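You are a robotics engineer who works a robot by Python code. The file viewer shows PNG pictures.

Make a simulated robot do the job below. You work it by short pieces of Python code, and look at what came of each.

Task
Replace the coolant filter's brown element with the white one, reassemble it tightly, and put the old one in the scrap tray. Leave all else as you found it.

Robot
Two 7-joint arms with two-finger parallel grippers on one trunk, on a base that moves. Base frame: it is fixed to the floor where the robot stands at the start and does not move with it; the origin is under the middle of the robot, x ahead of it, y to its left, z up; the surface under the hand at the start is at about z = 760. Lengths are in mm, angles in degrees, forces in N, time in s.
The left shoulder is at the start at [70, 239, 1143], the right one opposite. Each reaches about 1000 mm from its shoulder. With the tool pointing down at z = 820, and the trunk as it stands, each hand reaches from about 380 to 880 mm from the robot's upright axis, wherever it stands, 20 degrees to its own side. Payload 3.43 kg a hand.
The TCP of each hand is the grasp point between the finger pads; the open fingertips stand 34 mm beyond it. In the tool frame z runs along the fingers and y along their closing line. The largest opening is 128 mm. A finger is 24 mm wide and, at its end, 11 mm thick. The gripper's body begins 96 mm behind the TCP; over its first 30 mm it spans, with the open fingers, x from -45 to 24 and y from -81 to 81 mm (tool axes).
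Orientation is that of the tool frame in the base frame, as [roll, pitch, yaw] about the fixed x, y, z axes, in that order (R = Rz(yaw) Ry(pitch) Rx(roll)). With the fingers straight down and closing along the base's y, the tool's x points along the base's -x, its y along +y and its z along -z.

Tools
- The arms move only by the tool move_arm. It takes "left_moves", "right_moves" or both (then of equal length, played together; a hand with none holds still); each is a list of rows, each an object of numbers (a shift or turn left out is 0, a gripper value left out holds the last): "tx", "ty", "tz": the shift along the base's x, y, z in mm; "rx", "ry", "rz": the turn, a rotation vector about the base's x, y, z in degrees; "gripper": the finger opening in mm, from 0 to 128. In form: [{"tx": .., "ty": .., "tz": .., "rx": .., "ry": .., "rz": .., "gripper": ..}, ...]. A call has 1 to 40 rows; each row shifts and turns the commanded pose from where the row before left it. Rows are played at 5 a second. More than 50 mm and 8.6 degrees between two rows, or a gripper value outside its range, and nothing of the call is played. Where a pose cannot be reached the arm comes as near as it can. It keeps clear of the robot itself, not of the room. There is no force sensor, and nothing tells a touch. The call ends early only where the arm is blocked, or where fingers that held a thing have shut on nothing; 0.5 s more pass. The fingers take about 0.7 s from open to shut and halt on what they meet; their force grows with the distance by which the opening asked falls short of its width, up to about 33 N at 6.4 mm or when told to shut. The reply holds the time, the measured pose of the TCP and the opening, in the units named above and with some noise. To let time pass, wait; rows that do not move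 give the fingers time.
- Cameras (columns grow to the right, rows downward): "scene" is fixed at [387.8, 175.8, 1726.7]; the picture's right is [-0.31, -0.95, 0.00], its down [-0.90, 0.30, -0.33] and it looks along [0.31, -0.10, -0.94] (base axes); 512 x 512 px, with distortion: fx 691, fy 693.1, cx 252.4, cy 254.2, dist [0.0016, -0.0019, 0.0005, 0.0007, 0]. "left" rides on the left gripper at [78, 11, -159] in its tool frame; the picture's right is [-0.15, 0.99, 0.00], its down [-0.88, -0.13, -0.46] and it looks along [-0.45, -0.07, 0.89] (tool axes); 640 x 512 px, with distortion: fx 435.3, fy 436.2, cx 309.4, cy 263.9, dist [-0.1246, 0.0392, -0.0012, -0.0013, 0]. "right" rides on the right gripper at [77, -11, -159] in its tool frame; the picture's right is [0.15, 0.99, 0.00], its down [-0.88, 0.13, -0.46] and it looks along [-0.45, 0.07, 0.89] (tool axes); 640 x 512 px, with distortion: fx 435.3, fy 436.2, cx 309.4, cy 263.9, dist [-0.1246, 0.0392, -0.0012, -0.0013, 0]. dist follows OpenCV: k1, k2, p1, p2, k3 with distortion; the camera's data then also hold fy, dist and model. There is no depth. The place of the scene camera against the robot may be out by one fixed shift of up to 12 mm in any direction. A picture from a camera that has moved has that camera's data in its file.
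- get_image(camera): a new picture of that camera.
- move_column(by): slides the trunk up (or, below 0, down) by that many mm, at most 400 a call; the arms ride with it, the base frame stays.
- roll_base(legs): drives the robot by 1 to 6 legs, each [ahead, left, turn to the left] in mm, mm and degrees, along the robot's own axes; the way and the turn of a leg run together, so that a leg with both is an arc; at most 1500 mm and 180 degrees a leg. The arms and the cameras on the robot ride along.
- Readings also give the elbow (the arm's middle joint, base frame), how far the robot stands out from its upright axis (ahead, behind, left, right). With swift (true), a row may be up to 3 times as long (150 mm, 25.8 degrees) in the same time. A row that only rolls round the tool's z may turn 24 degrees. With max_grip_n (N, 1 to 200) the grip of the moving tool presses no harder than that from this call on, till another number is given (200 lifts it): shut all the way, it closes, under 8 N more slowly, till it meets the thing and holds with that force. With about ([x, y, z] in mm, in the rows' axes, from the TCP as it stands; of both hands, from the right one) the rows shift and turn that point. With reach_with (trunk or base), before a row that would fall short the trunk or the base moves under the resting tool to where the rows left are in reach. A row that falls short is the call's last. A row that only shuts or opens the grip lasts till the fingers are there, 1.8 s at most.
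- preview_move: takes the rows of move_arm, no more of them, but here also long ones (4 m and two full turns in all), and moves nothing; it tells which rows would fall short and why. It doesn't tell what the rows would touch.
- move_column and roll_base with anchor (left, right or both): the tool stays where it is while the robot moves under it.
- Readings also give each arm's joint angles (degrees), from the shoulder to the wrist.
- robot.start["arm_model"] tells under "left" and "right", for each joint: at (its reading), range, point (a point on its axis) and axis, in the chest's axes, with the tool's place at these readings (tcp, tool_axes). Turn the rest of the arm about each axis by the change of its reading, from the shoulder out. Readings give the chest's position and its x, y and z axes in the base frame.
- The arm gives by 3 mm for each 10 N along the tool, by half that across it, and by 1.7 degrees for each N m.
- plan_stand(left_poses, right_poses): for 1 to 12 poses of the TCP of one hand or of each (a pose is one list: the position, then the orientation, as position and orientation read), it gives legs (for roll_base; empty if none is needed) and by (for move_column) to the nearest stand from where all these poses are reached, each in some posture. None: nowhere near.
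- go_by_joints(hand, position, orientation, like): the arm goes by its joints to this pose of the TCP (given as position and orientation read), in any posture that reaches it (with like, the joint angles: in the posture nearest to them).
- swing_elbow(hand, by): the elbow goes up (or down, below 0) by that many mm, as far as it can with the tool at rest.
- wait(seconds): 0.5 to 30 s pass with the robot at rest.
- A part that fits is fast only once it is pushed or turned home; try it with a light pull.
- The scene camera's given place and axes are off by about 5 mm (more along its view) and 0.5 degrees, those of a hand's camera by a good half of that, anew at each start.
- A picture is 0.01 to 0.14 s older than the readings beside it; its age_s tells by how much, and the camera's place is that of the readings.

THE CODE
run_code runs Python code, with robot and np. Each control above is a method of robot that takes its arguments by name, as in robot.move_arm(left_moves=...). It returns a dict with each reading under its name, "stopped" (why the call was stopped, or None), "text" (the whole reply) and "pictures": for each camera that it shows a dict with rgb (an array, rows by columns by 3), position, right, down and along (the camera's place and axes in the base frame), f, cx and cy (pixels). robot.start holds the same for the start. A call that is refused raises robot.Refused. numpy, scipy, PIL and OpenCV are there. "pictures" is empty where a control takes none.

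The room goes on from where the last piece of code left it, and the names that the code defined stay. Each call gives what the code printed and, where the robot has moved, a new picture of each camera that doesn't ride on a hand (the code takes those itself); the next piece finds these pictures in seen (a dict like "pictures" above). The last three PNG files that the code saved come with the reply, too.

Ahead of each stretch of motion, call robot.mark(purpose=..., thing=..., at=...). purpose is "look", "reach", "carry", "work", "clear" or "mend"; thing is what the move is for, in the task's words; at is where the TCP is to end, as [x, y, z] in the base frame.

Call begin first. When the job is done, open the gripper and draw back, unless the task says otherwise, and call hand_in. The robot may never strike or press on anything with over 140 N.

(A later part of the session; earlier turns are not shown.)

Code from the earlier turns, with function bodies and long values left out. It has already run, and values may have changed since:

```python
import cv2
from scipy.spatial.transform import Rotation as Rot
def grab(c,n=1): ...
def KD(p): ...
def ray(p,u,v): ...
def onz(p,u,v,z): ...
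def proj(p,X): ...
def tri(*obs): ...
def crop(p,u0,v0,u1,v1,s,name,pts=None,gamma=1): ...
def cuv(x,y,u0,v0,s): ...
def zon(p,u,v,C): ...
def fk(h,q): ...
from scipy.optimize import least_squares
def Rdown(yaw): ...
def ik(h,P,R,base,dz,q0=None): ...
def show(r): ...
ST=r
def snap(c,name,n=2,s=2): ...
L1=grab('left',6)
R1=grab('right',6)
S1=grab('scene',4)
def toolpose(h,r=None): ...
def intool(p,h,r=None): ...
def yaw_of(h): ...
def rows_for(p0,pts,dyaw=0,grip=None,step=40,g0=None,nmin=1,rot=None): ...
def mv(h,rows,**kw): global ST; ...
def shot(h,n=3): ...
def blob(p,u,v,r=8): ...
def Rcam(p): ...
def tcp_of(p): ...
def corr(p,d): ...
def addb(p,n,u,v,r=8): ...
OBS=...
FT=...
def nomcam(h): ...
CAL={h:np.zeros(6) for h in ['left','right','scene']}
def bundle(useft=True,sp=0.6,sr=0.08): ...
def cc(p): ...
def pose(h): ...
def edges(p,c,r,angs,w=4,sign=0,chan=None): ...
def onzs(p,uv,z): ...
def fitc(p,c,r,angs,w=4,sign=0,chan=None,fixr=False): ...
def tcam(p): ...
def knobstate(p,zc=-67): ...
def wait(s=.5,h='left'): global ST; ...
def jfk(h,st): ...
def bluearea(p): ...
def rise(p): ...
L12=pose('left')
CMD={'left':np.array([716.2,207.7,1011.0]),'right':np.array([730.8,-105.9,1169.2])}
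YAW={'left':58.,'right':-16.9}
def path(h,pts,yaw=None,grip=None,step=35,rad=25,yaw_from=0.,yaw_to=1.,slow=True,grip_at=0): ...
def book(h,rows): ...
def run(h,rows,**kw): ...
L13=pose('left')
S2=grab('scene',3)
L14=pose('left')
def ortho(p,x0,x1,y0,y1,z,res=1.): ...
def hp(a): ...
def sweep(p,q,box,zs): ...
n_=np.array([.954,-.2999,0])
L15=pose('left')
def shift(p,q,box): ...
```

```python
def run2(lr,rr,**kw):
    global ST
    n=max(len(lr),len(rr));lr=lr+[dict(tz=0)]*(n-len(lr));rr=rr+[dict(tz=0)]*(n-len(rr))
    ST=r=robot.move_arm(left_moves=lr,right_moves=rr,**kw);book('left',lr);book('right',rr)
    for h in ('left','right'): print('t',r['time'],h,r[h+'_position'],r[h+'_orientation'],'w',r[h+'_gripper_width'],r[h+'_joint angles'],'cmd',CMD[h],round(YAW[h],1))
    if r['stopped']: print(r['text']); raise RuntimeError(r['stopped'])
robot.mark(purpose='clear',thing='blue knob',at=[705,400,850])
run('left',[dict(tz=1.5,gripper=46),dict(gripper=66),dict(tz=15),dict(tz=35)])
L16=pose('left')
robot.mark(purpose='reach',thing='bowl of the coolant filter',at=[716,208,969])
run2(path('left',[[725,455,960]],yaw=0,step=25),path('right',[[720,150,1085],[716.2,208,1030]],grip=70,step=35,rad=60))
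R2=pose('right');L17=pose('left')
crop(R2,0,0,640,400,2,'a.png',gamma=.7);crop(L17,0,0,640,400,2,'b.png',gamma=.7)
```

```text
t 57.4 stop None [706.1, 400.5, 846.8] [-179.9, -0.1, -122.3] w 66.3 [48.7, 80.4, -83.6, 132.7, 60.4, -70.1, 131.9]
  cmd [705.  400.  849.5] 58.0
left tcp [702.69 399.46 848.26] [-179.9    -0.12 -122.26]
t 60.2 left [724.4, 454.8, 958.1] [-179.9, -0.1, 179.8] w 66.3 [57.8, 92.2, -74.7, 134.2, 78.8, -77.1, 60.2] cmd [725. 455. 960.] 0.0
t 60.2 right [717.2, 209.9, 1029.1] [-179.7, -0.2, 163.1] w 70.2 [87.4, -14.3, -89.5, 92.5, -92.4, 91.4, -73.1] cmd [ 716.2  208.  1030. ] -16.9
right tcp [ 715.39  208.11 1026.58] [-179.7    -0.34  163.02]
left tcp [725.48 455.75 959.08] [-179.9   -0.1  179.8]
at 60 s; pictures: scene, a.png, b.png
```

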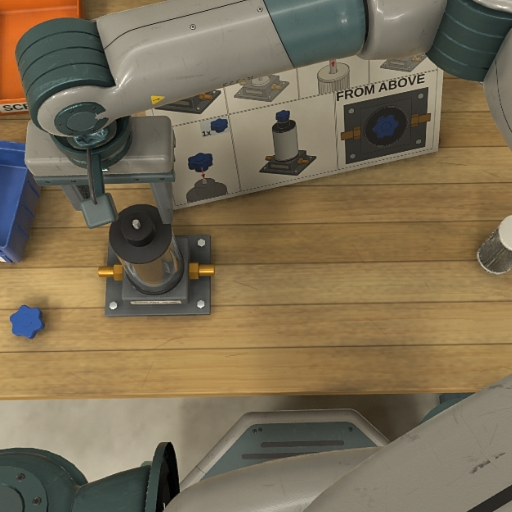

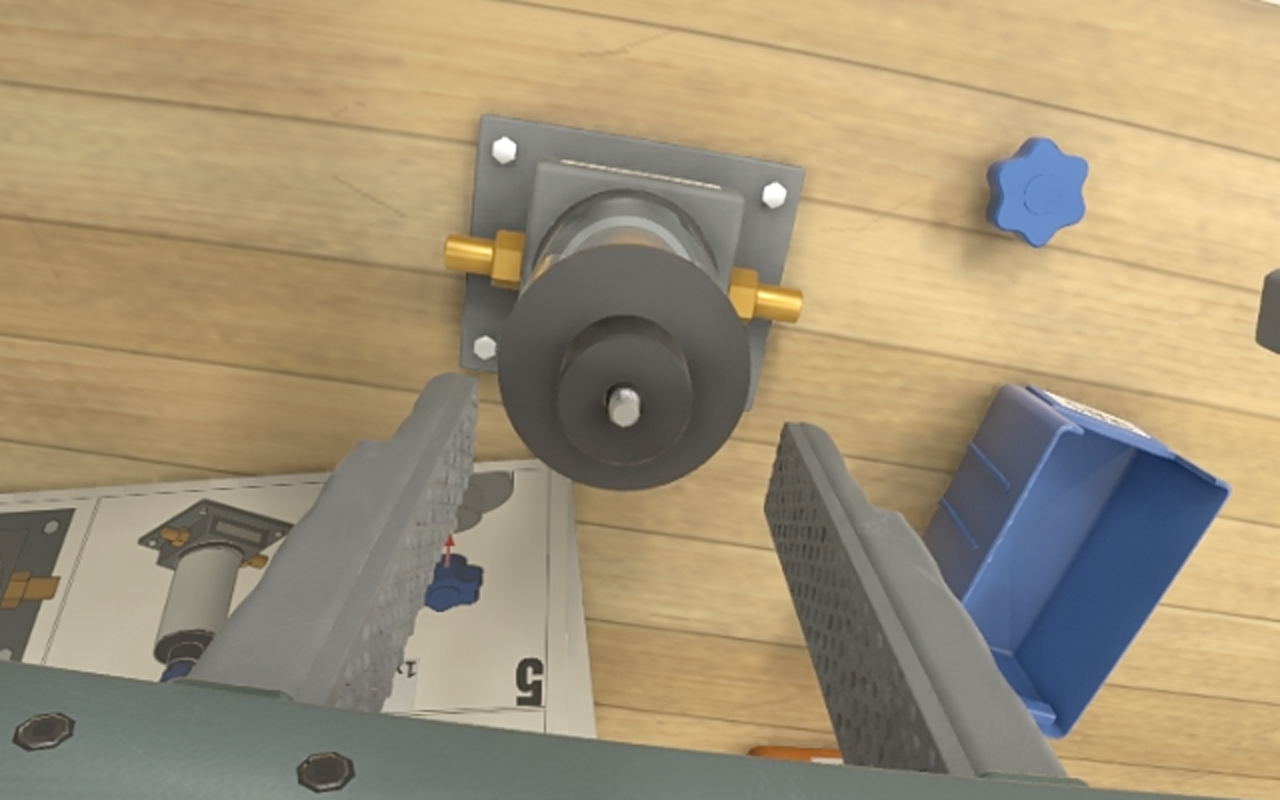

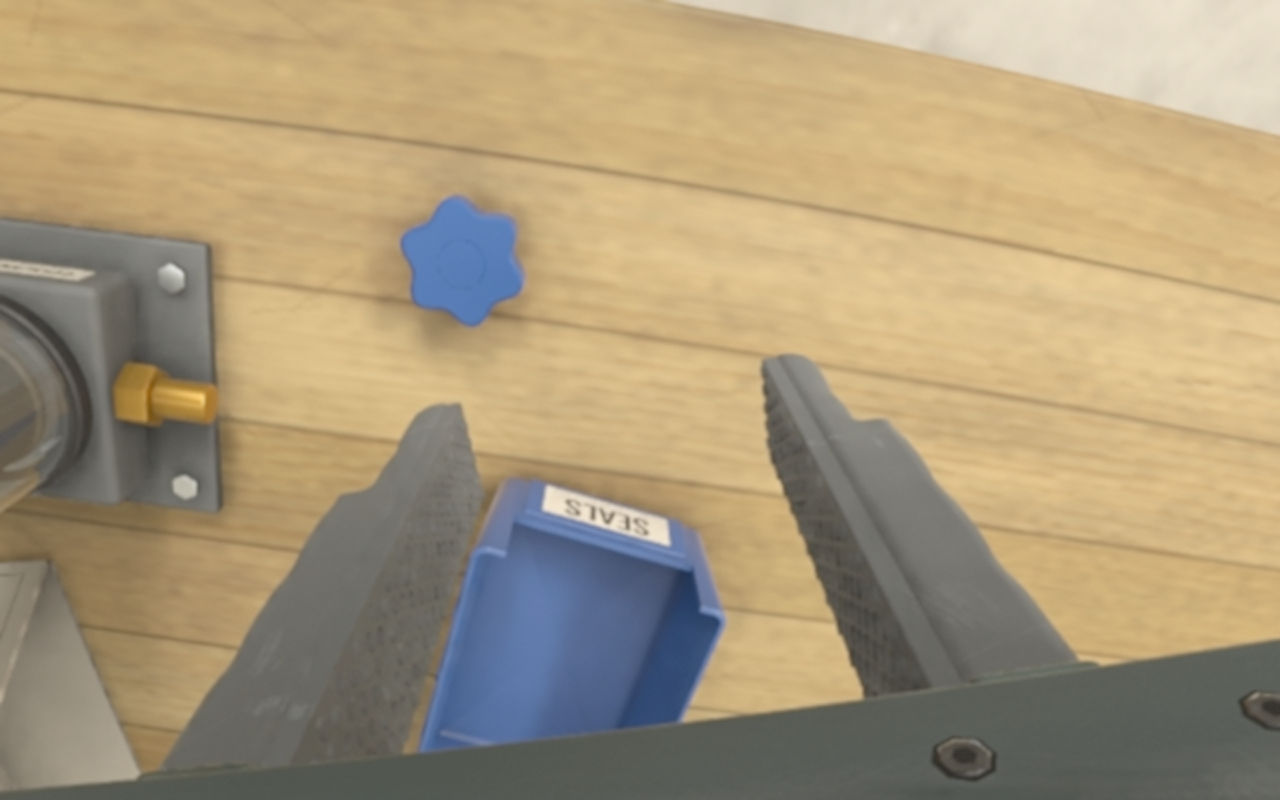

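```python
addb(R2,'br',252,74.5,9);addb(R2,'bl',387,97,9);addb(R2,'tr',242,173.5,7);addb(L17,'bl',85.5,138.5,10);addb(L17,'tl',92,243,9)
OBS+=[(R2,'tip',311.7,206.8),(L13,'tip',*cuv(410,563,135,0,7)),(S2,'tip',*cuv(679,511,0,120,5)),(R2,'k2',520.5,96.8),(L17,'k2',230.7,131.3)]
FT['right']+=[((785,422),(1,35)),((764,508),(-1,35)),((478,377),(1,-35))]
X=bundle(sp=1.0,sr=.1)
C=X['tip'][:2].copy()
for z,r in ((931,38.5),(957,18.5)):
    c,r,uv,e=fitc(cc(R2),[716,208,z],r,np.arange(-100,100,4),4);print(c,r,e)
crop(R2,240,110,385,255,7,'a.png',pts=np.vstack([uv,[[311.7,206.8]]]),gamma=.7)
def locate(p,extra=(),pr=True):
    h=p['h'];q=cc(p);t0,R0_=tcp_of(p);t1,R1_=toolpose(h,p['st'])
    t=(t0+t1)/2;R=Rot.from_matrix([R0_,R1_]).mean().as_matrix()
    n=corr(nomcam(h),CAL[h])
    def cam(x):
        Rx=Rot.from_rotvec(np.radians(x[3:])).as_matrix()@R;q=dict(p);q['position']=t+x[:3]+Rx@n['position']
        for k in ['right','down','along']: q[k]=Rx@n[k]
        q['tcp']=t+x[:3];q['R']=Rx;return q
    ob=[(X[o[1]],o[2],o[3]) for o in OBS if o[0] is p]+[(X[a] if isinstance(a,str) else a,u,v) for a,u,v in extra]
    def f(x):
        q=cam(x);return np.r_[np.ravel([(proj(q,P_)[0]-[u,v])/.35 for P_,u,v in ob]),x/[.75,.75,.75,.07,.07,.07]]
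    s=least_squares(f,np.zeros(6));q=cam(s.x)
    if pr: print(h,'located',q['tcp'],'lean(deg) x,y',np.degrees(q['R'][:2,2]),'n',len(ob),'chi2',round(2*s.cost,1))
    return q
q=locate(R2);print(CMD['right'])
```

```text
left [ 0.34  4.15  9.52 -0.15  0.11  0.17]
right [-1.57  0.73  1.11  0.05 -0.15  0.06]
scene [ 3.64 -0.17  7.2  -0.07 -0.01 -0.  ]
bl [690.56 281.02 767.82] [0.53 0.53 1.93]
br [653.39 162.56 768.8 ] [0.58 0.62 1.91]
k2 [704.13 399.97 782.23] [0.66 0.71 2.29]
knob [716.45 207.87 985.32] [0.49 0.52 1.42]
sh [807.74 163.47 763.12] [0.96 0.9  3.08]
tip [716.85 207.58 967.18] [1.27 0.55 3.92]
tl [778.83 253.5  770.34] [0.58 0.55 2.03]
tr [741.37 134.51 769.19] [0.64 0.71 2.11]
white [ 588.3  -268.1   857.01] [1.12 1.47 2.64]
ft [-0.56  0.8  -0.41] chi2 29.894362485325885 dof 83
[716.61 207.04 931.  ] 38.24963706158836 0.011518185863010899
[716.54 207.2  957.  ] 18.655897996201393 0.16254925789905705
right located [ 715.63  208.62 1027.31] lean(deg) x,y [-0.35 -0.21] n 5 chi2 3.0
[ 716.2  208.  1030. ]
at 60 s; pictures: a.png
```

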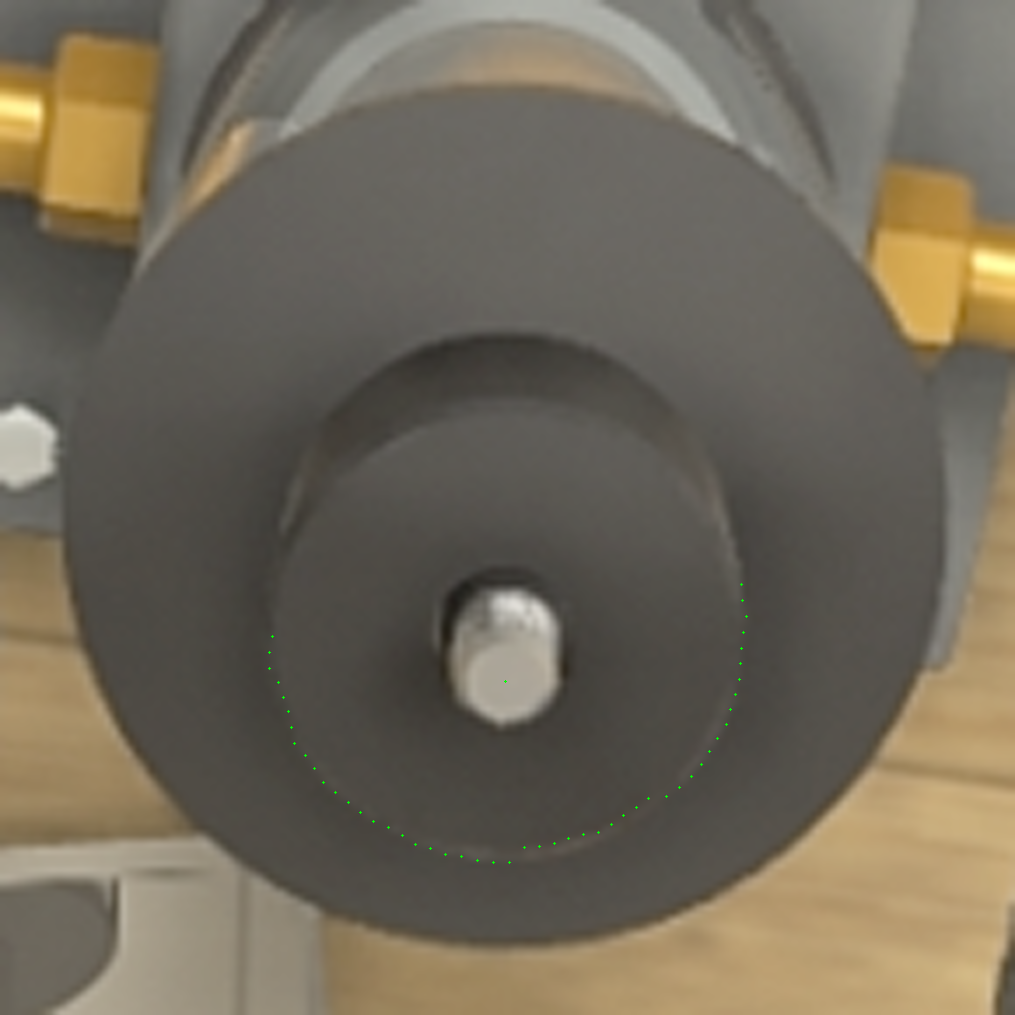

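```python
C=np.array([716.4,207.7])
rows=path('right',[[717.0,207.2,971]],step=20)
for w in rows: w['rx']=.15/len(rows);w['ry']=-.28/len(rows)
run('right',rows+[dict(tz=0),dict(gripper=0)])
def autob(p,names):
    q=cc(p)
    for n in names:
        u,v=proj(q,X[n])[0];r=int(round(435*8.5/np.linalg.norm(X[n]-q['position'])))
        b=blob(p,u,v,r)
        if np.hypot(b[0]-u,b[1]-v)<4: OBS.append((p,n,*b))
        else: print('skip',n,b,u,v)
R3=pose('right');autob(R3,['bl','br']);q=locate(R3)
crop(R3,120,40,500,380,3,'a.png',pts=proj(q,[X['tip'],X['bl'],X['br'],X['k2']]),gamma=.7)
print(robot.preview_move(right_moves=path('right',[[717,207.2,1175],[650,20,1150],[635,-20,1020],[635,-20,935]]))['text'])
```

```text
t 62.2 stop None [717.2, 210.4, 972.3] [-179.9, 0.3, 162.9] w 37.4 [83.1, -14.3, -94.4, 91.9, -97.1, 87.6, -73.4]
  cmd [717.  207.2 971. ] -16.9
right tcp [715.24 209.2  971.08] [-179.87    0.    162.95]
right located [716.03 209.2  971.09] lean(deg) x,y [ 0.11 -0.18] n 2 chi2 3.7
every row is in reach
at 62 s; pictures: scene, a.png
```

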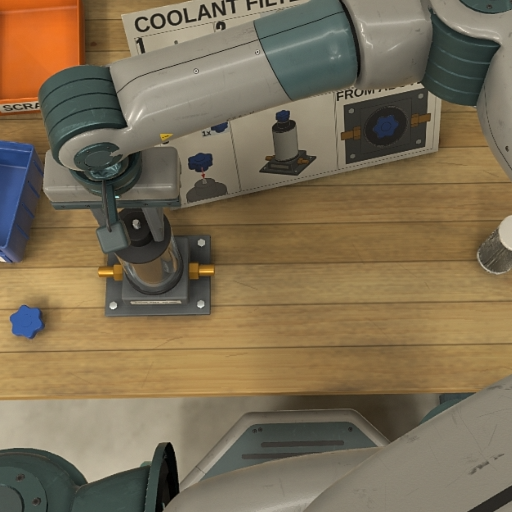

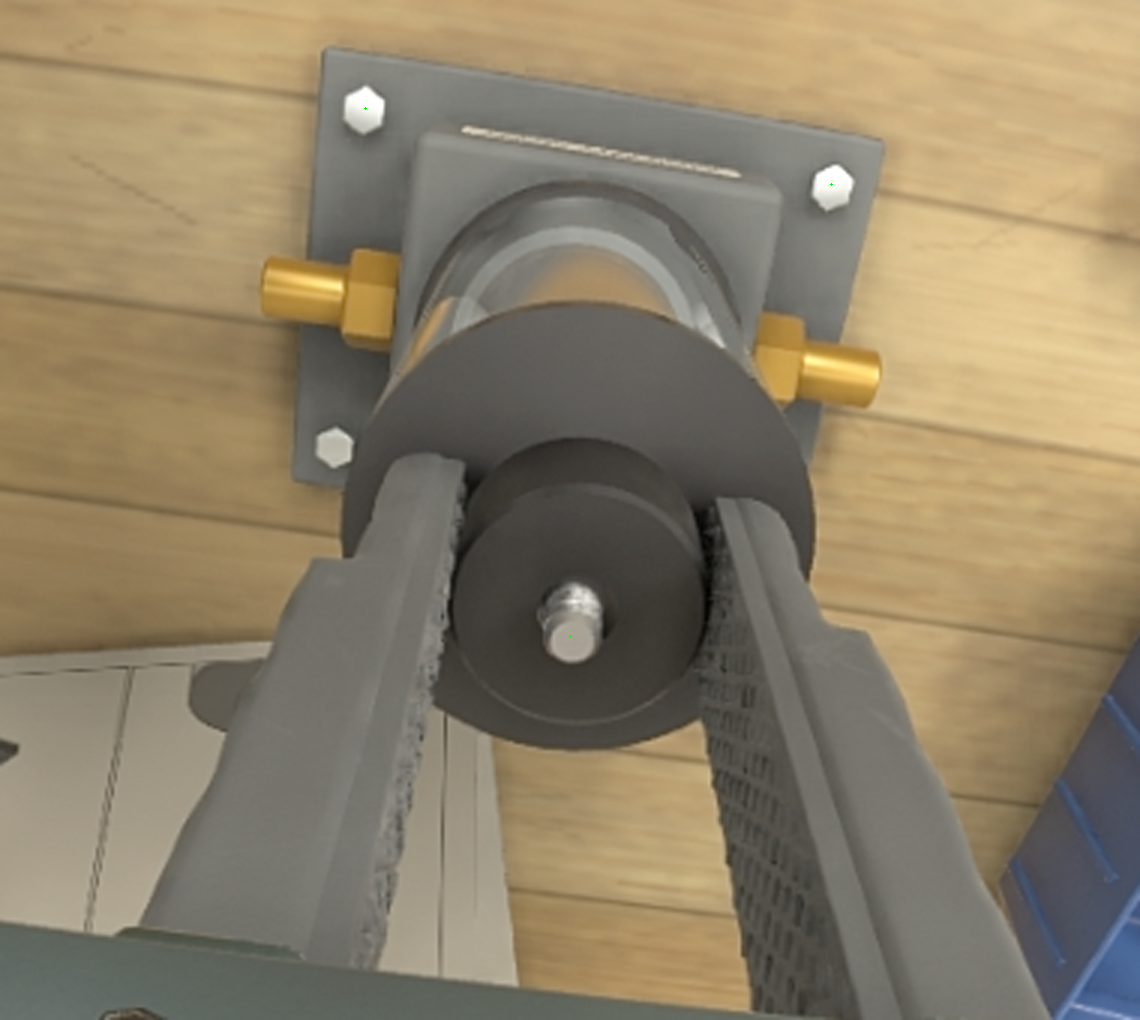

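```python
OBS.append((R3,'tip',*cuv(571,639,120,40,3)));autob(R3,['tr'])
robot.mark(purpose='carry',thing='bowl off the filter to the bench',at=[640,-30,935])
run('right',[dict(tz=5,ty=-.8),dict(tz=10),dict(tz=15)]+[dict(tz=28)]*6)
R4=pose('right');S3=grab('scene',3);S3['h']='scene'
crop(R4,120,40,500,380,3,'a.png',gamma=.7);crop(S3,0,60,260,330,4,'b.png',gamma=.7)
```

```text
t 65.4 stop None [715.4, 208.0, 1170.8] [180.0, 0.3, 162.9] w 37.4 [101.1, -14.1, -80.7, 90.4, -79.5, 96.3, -73.9]
  cmd [ 717.   206.4 1169. ] -16.9
right tcp [ 713.75  207.1  1169.28] [179.88  -0.03 162.97]
at 65 s; pictures: scene, a.png, b.png
```

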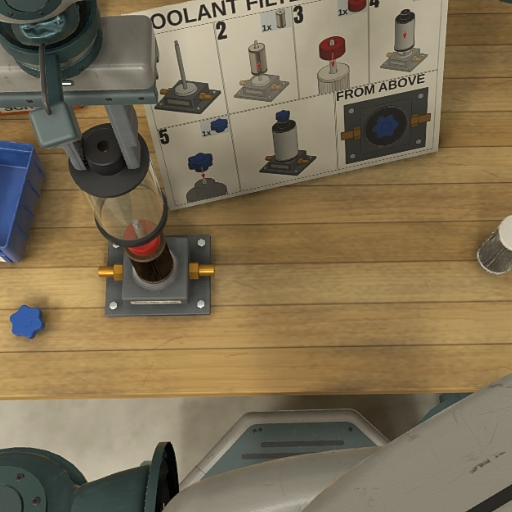

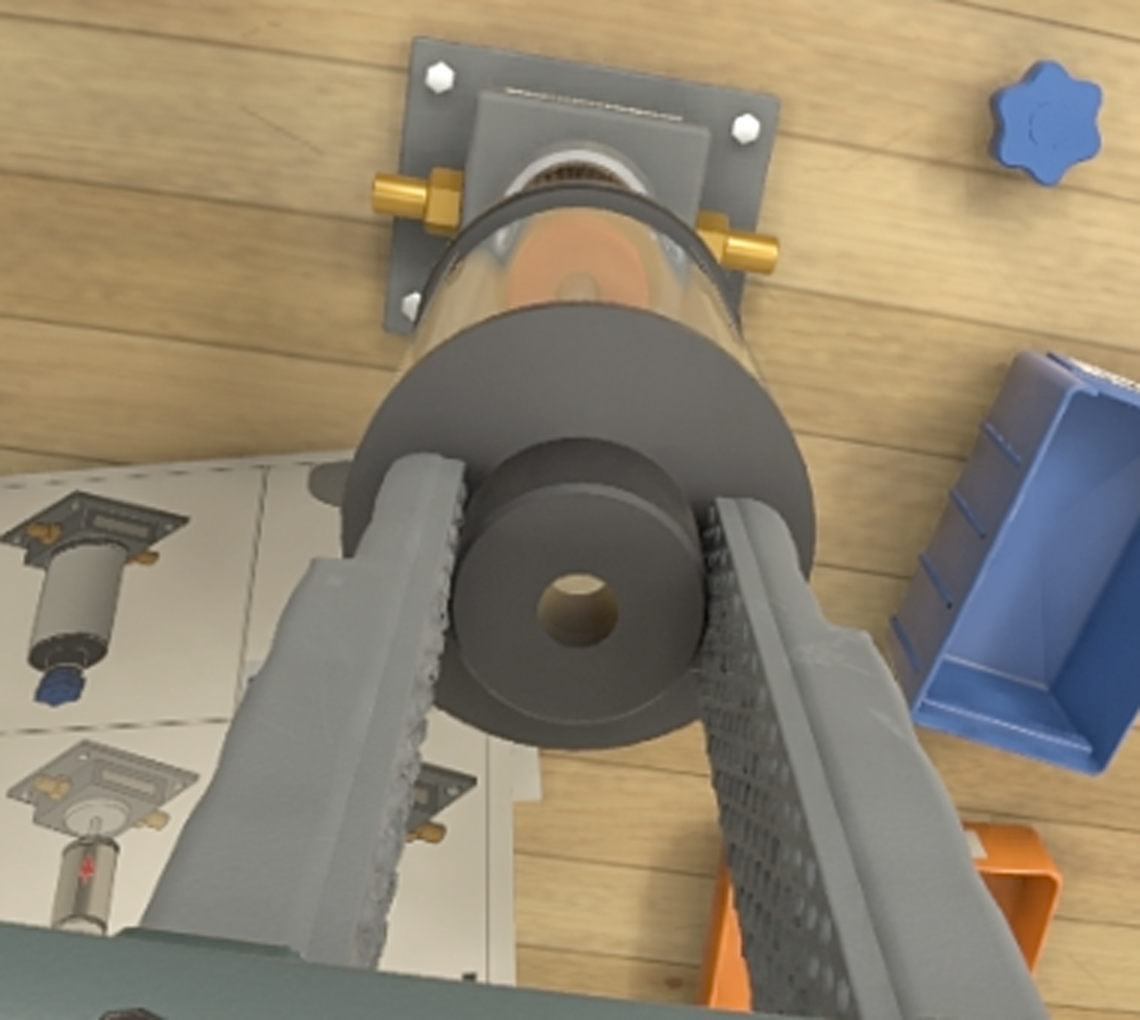

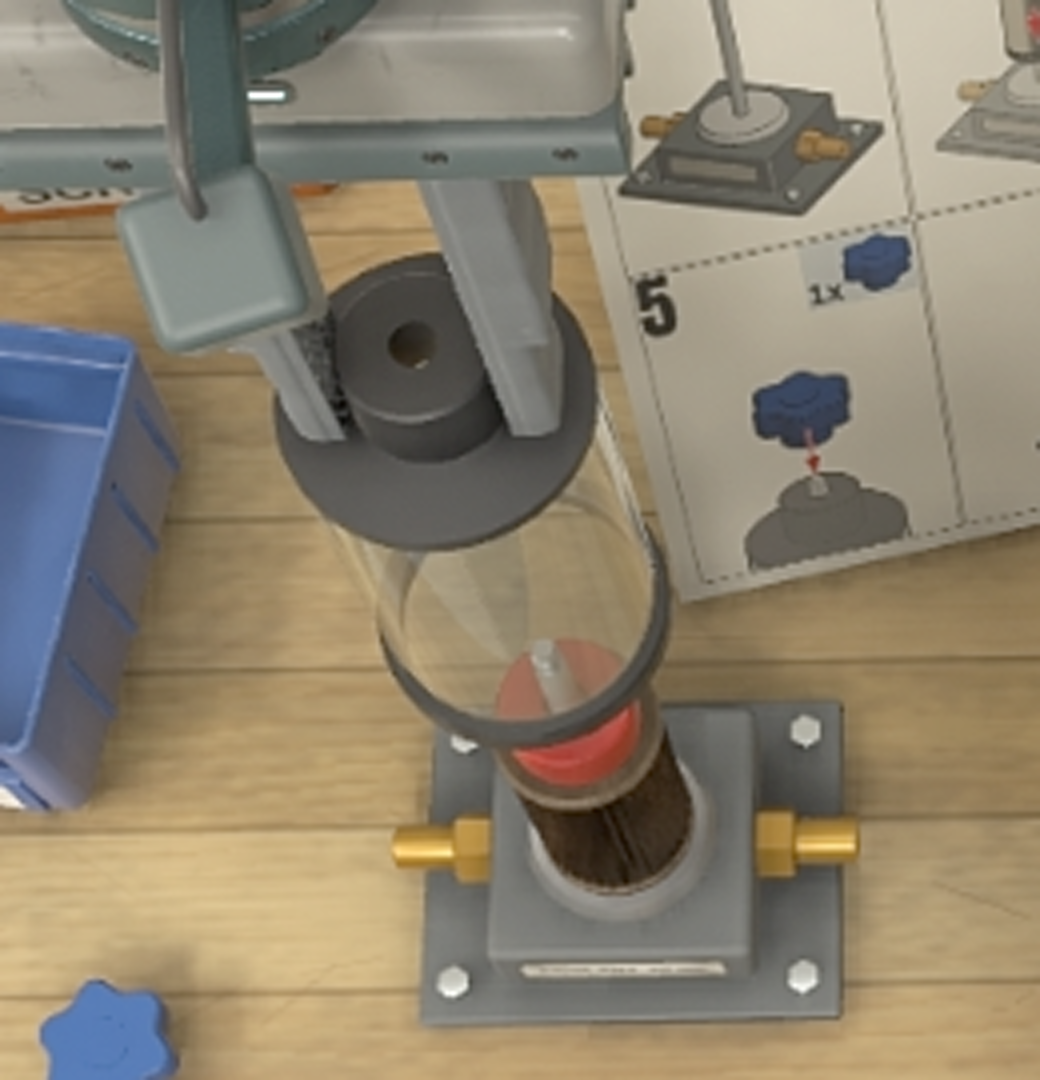

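```python
autob(R4,['bl','br']);q4=locate(R4)
print(tri((cc(S3),*cuv(491,955,0,60,4)),(cc(L17),48,145),(cc(R3),*cuv(776,192,120,40,3)),(cc(L13),311,94)))
print('blockcentre',zon(cc(S3),*cuv(623,830,0,60,4),C))
print('bowl bottom near edge',zon(cc(S3),*cuv(520,752,0,60,4),np.array([715,207.5])-40*n_[:2]))
for z in (994,998,1002): print(fitc(cc(S3),[715,207.5,z],40,np.arange(100,260,4),3)[:2])
for z in (794,798,802): print(fitc(cc(S2),[716,207.5,z],40,np.arange(100,260,4),3,sign=1)[:2],fitc(cc(R1),[716,207.5,z],40,np.arange(170,320,4),3,sign=1)[:2],fitc(cc(L1),[716,207.5,z],40,np.arange(30,170,4),3,sign=1)[:2])
```

```text
right located [ 714.95  207.3  1169.92] lean(deg) x,y [ 0.17 -0.  ] n 2 chi2 1.5
(array([687.35, 263.69, 794.04]), [0.7, 1.3, 1.8, 1.4])
blockcentre [716.46 207.19 795.64]
bowl bottom near edge [676.66 220.57 995.31]
(array([716.48, 207.91, 994.  ]), np.float64(40.671598511036876))
(array([714.86, 207.74, 998.  ]), np.float64(40.590762655705916))
(array([ 712.87,  207.51, 1002.  ]), np.float64(40.2346407147009))
(array([717.46, 207.83, 794.  ]), np.float64(41.031089925132086)) (array([717.76, 210.8 , 794.  ]), np.float64(41.72619010299424)) (array([716.4 , 206.83, 794.  ]), np.float64(41.20831081695107))
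(array([716.11, 207.67, 798.  ]), np.float64(40.884341990020964)) (array([717.3 , 208.49, 798.  ]), np.float64(41.40650044303806)) (array([716.26, 208.04, 798.  ]), np.float64(40.880923862874866))
(array([714.75, 207.57, 802.  ]), np.float64(40.786593589493094)) (array([716.79, 206.2 , 802.  ]), np.float64(41.097292599663355)) (array([716.08, 209.29, 802.  ]), np.float64(40.533394137169246))
at 65 s; pictures: none, as the robot has not moved
```

```python
run('right',path('right',[[680,100,1169],[635,-30,1080],[635,-30,952]],step=35,rad=70)+[dict(tz=-8),dict(tz=-5),dict(tz=-3),dict(tz=-2),dict(tz=0)])
R5=pose('right');S4=grab('scene',4);S4['h']='scene'
crop(R5,0,0,640,400,2,'a.png',gamma=.7);crop(S4,90,190,230,330,7,'b.png',gamma=.7)
print(shift(R4,R5,(280,170,345,295)))
```

```text
t 69.3 stop None [632.9, -29.5, 934.4] [180.0, 0.3, 162.9] w 37.4 [78.3, 19.4, -96.8, 127.0, -105.7, 88.2, -71.4]
  cmd [635. -30. 934.] -16.9
right tcp [631.59 -30.01 936.1 ] [179.92   0.06 163.02]
(array([-0.38, -0.2 ], dtype=float32), 0.936)
at 69 s; pictures: scene, a.png, b.png
```

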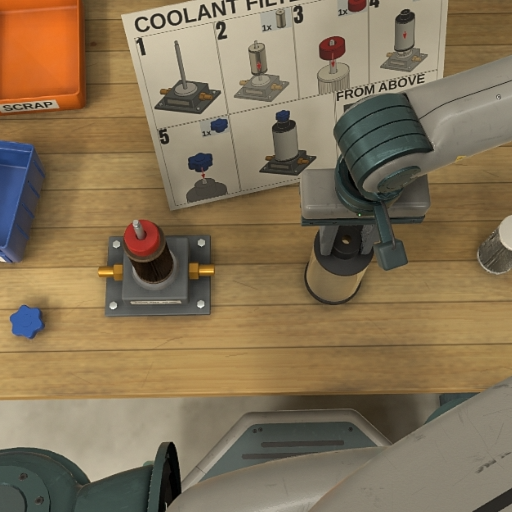

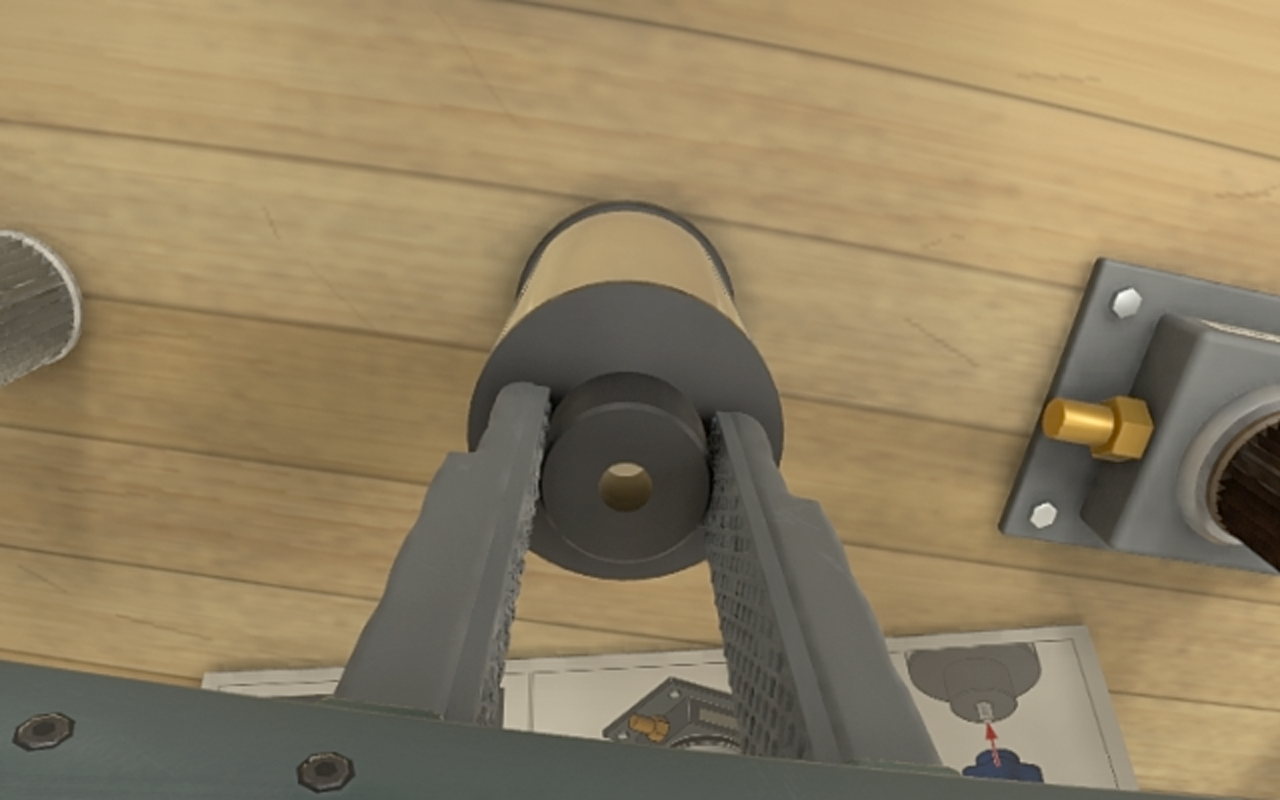

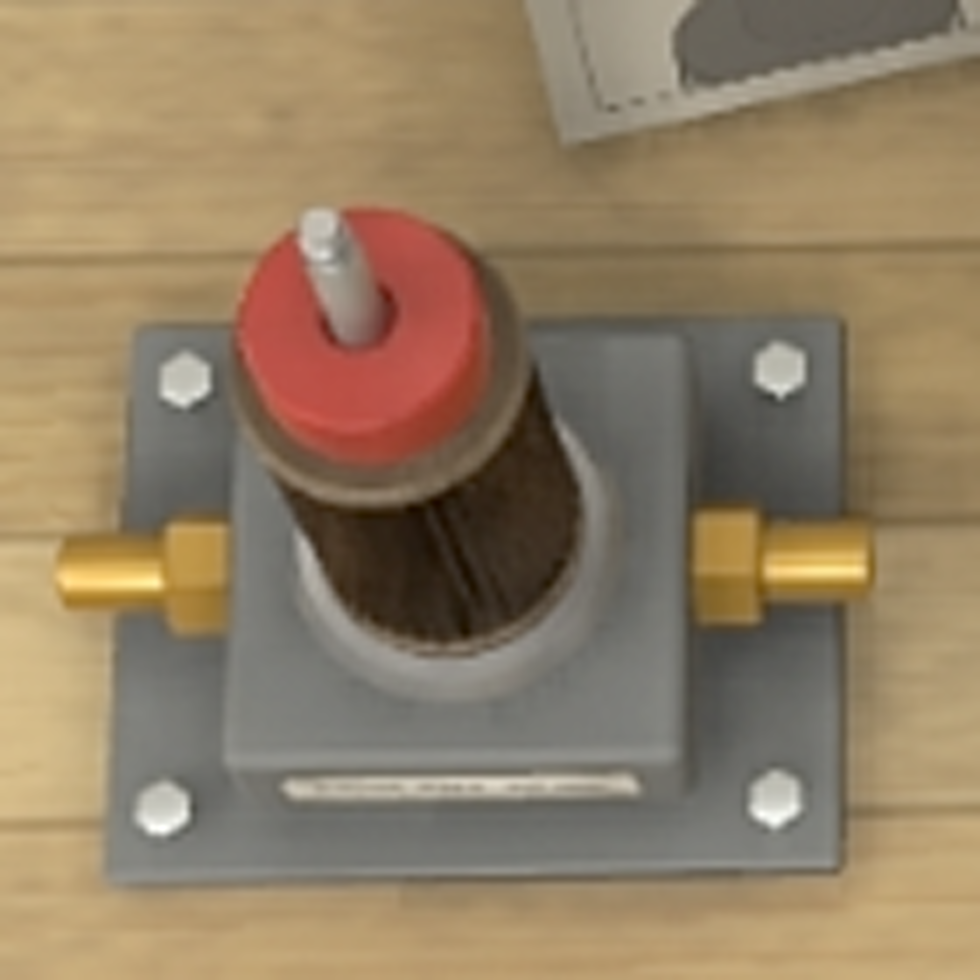

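```python
autob(R5,['br','tr']);addb(S4,'tl',*cuv(185,379,90,190,7),6);OBS.append((S4,'tip',*cuv(320,224,90,190,7)))
q5=locate(R5)
for z in (760,763,766): print(fitc(cc(S4),[632,-30,z],40.7,np.arange(60,230,4),3,sign=1)[:2])
for n,xy in dict(ring=(358,316),eltop=(380,360),tip=(320,224)).items(): print(n,zon(cc(S4),*cuv(*xy,90,190,7),C))
print(fitc(cc(S4),[716,208,925],21,np.arange(-40,100,4),3,chan=[1,-1,0],sign=-1)[:2])
print('ring bottom',zon(cc(S4),*cuv(375,463,90,190,7),C-21.5*n_[:2]),'ring top',zon(cc(S4),*cuv(358,428,90,190,7),C-21.5*n_[:2]),'el top',zon(cc(S4),*cuv(378,496,90,190,7),C-26.5*n_[:2]),'el bottom',zon(cc(S4),*cuv(452,659,90,190,7),C-26.5*n_[:2]))
```

```text
right located [631.95 -29.94 934.35] lean(deg) x,y [ 0.16 -0.04] n 2 chi2 5.2
(array([633.7 , -31.02, 760.  ]), np.float64(41.07603103123021))
(array([632.89, -30.31, 763.  ]), np.float64(40.8999290806264))
(array([632.18, -29.71, 766.  ]), np.float64(40.797811846654525))
ring [716.36 208.02 925.41]
eltop [716.42 207.53 902.48]
tip [716.39 207.76 968.57]
(array([715.7, 208. , 925. ]), np.float64(21.2657026971319))
ring bottom [696.   213.31 907.32] ring top [695.98 213.45 926.23] el top [691.26 214.63 903.6 ] el bottom [691.21 215.02 802.98]
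at 69 s; pictures: none, as the robot has not moved
```

```python
run('right',[dict(tz=-2),dict(tz=0)]);R5b=pose('right');autob(R5b,['br','tr']);locate(R5b)
robot.mark(purpose='clear',thing='bowl',at=[635,-30,985])
run('right',[dict(gripper=42),dict(gripper=78,tz=3),dict(tz=18),dict(tz=30)])
R6=pose('right')
robot.mark(purpose='reach',thing='red ring on the brown element',at=[716,208,940])
run2(path('left',[[738,340,1030],[716.4,207.7,1025]],grip=70,step=30,rad=60),path('right',[[610,-160,983],[590,-268,925]],step=30,rad=60))
L18=pose('left');R7=pose('right')
autob(L18,['bl','br']);q=locate(L18)
crop(L18,120,0,500,340,3,'a.png',pts=proj(q,[X['tip'],X['bl'],X['br']]),gamma=.7);crop(R7,0,0,640,400,2,'b.png',gamma=.7)
```

```text
t 69.7 stop None [633.3, -30.1, 933.5] [180.0, 0.3, 162.9] w 37.4 [78.1, 19.4, -96.9, 127.0, -105.8, 88.2, -71.4]
  cmd [635. -30. 932.] -16.9
right tcp [631.23 -29.6  932.77] [179.94   0.05 163.06]
right located [632.31 -29.91 932.48] lean(deg) x,y [ 0.15 -0.04] n 2 chi2 4.7
t 71.4 stop None [632.4, -29.4, 984.1] [180.0, 0.2, 162.9] w 77.5 [82.5, 19.3, -92.6, 128.8, -99.0, 90.5, -70.3]
  cmd [635. -30. 983.] -16.9
right tcp [631.65 -29.98 984.22] [-179.95    0.02  162.98]
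t 74.6 left [716.6, 208.0, 1025.2] [-179.9, -0.1, 179.8] w 70.4 [72.7, 52.3, -72.5, 138.8, 85.7, -100.2, 101.3] cmd [ 716.4  207.7 1025. ] 0.0
t 74.6 right [588.4, -266.4, 927.1] [180.0, 0.2, 162.9] w 77.5 [78.5, 56.5, -98.2, 133.1, -107.3, 81.5, -101.6] cmd [ 590. -268.  925.] -16.9
left tcp [ 716.05  209.17 1023.35] [-180.     -0.26  179.83]
right tcp [ 587.14 -267.09  925.79] [-179.98   -0.15  163.01]
left located [ 716.95  207.85 1023.96] lean(deg) x,y [-0.15 -0.08] n 2 chi2 3.1
at 75 s; pictures: scene, a.png, b.png
```

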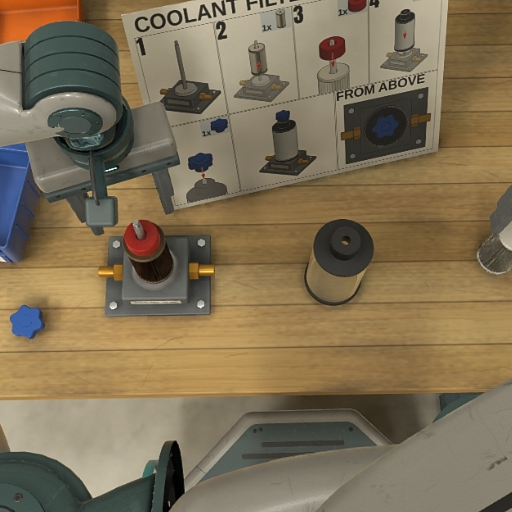

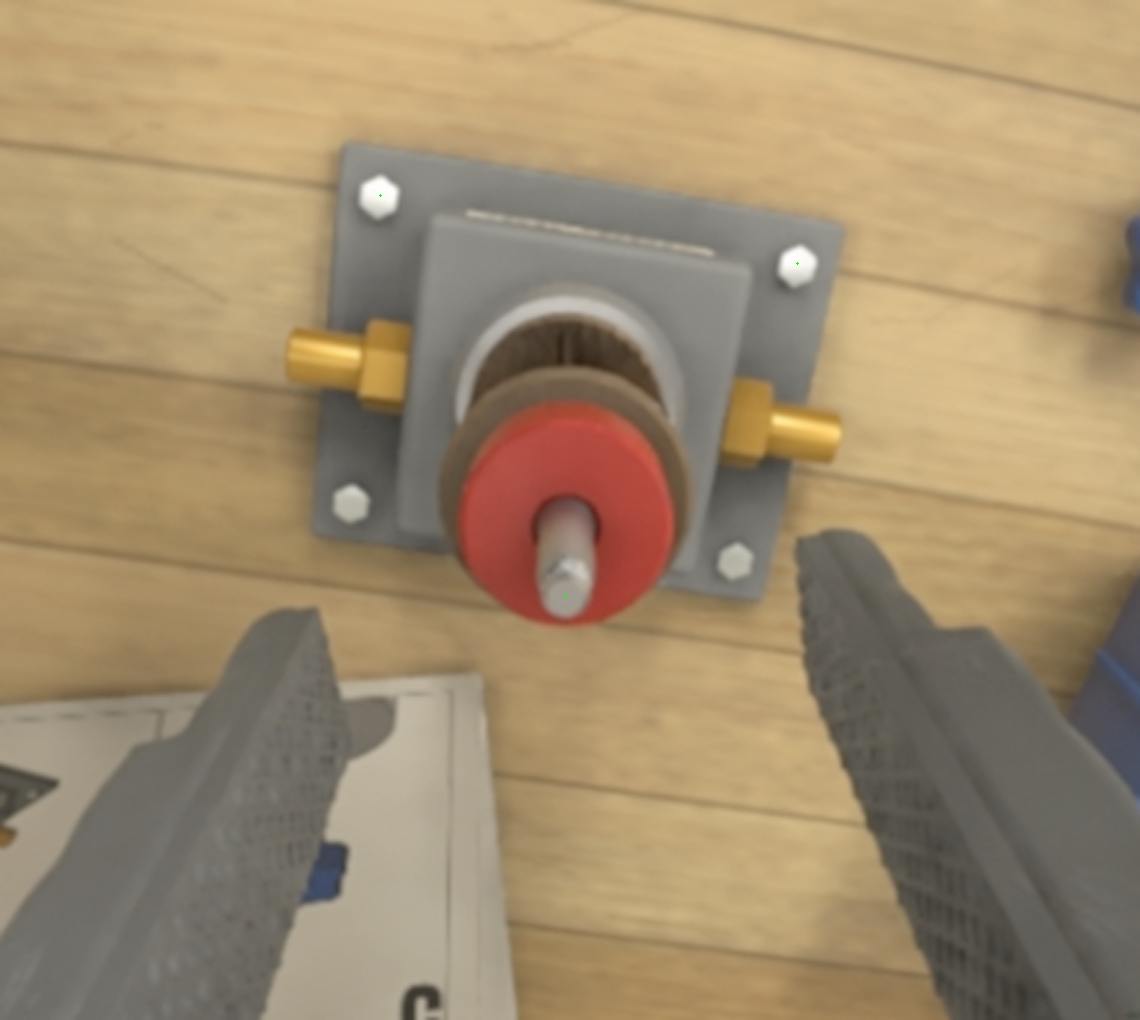

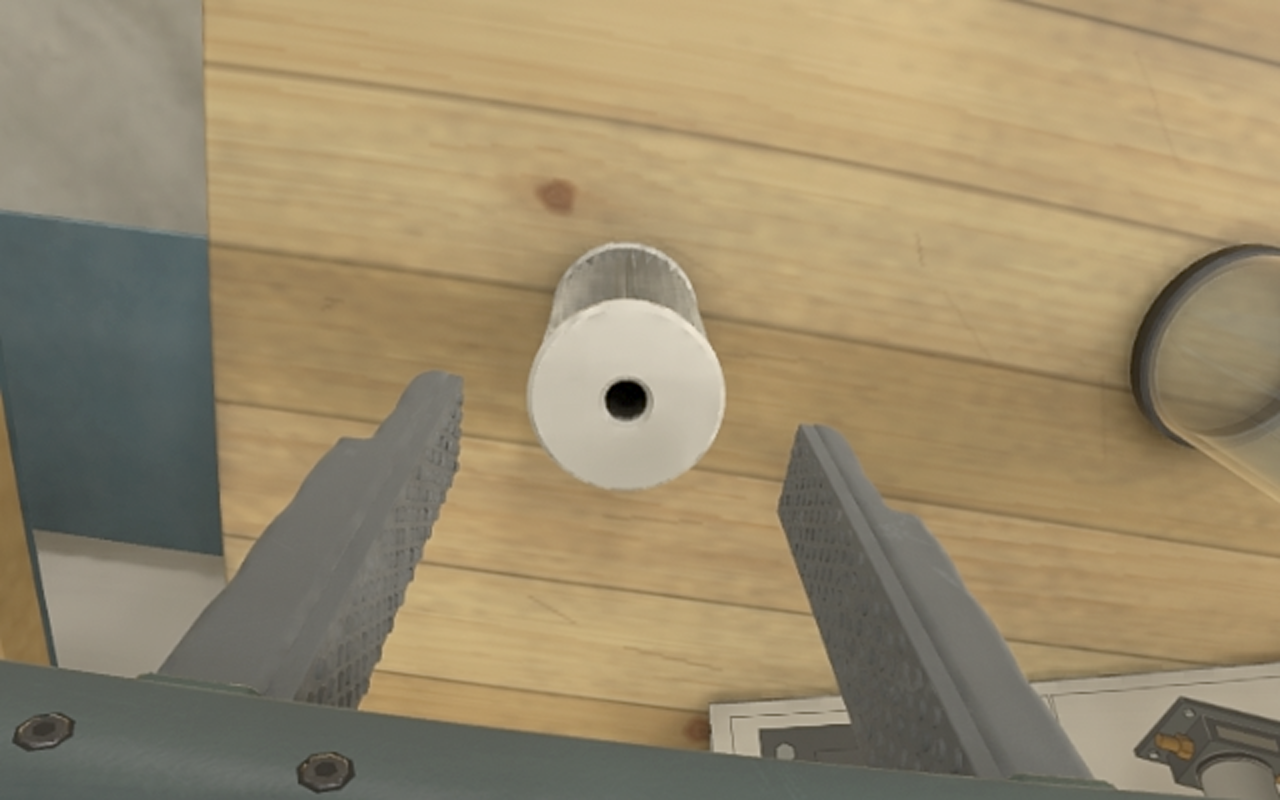

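```python
autob(L18,['tl','tr']);OBS.append((L18,'tip',*cuv(566,598,120,0,3)))
run('left',path('left',[[716.1,207.7,941.5]],step=22)+[dict(tz=0),dict(gripper=0)],max_grip_n=20)
L19=pose('left');autob(L19,['bl','br']);q=locate(L19)
crop(L19,120,40,500,380,3,'a.png',pts=proj(q,[X['tip'],X['bl'],X['br']]),gamma=.7)
if 37<ST['left_gripper_width']<45:
    robot.mark(purpose='carry',thing='red ring to the bench',at=[730,490,795])
    run('left',[dict(tz=6),dict(tz=14)]+[dict(tz=22)]*3)
    L20=pose('left');autob(L20,['bl','br']);q=locate(L20)
    crop(L20,120,40,500,380,3,'b.png',pts=proj(q,[X['tip'],X['bl'],X['br']]),gamma=.7)
```

```text
t 77.7 stop None [715.7, 207.2, 942.1] [180.0, -0.2, 179.8] w 40.3 [63.4, 52.5, -77.4, 136.3, 72.6, -95.2, 98.0]
  cmd [716.1 207.7 941.5] 0.0
left tcp [716.84 208.27 941.77] [-179.86   -0.11  179.75]
left located [716.35 208.4  941.44] lean(deg) x,y [-0.15 -0.05] n 2 chi2 2.0
t 79.3 stop None [717.9, 209.7, 1027.6] [180.0, -0.2, 179.8] w 40.3 [72.2, 52.1, -71.2, 138.8, 86.3, -101.1, 101.3]
  cmd [ 716.1  207.7 1027.5] 0.0
left tcp [ 716.67  208.55 1025.41] [179.92  -0.28 179.73]
left located [ 716.7   208.59 1026.39] lean(deg) x,y [-0.26  0.02] n 2 chi2 1.5
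at 79 s; pictures: scene, a.png, b.png
```

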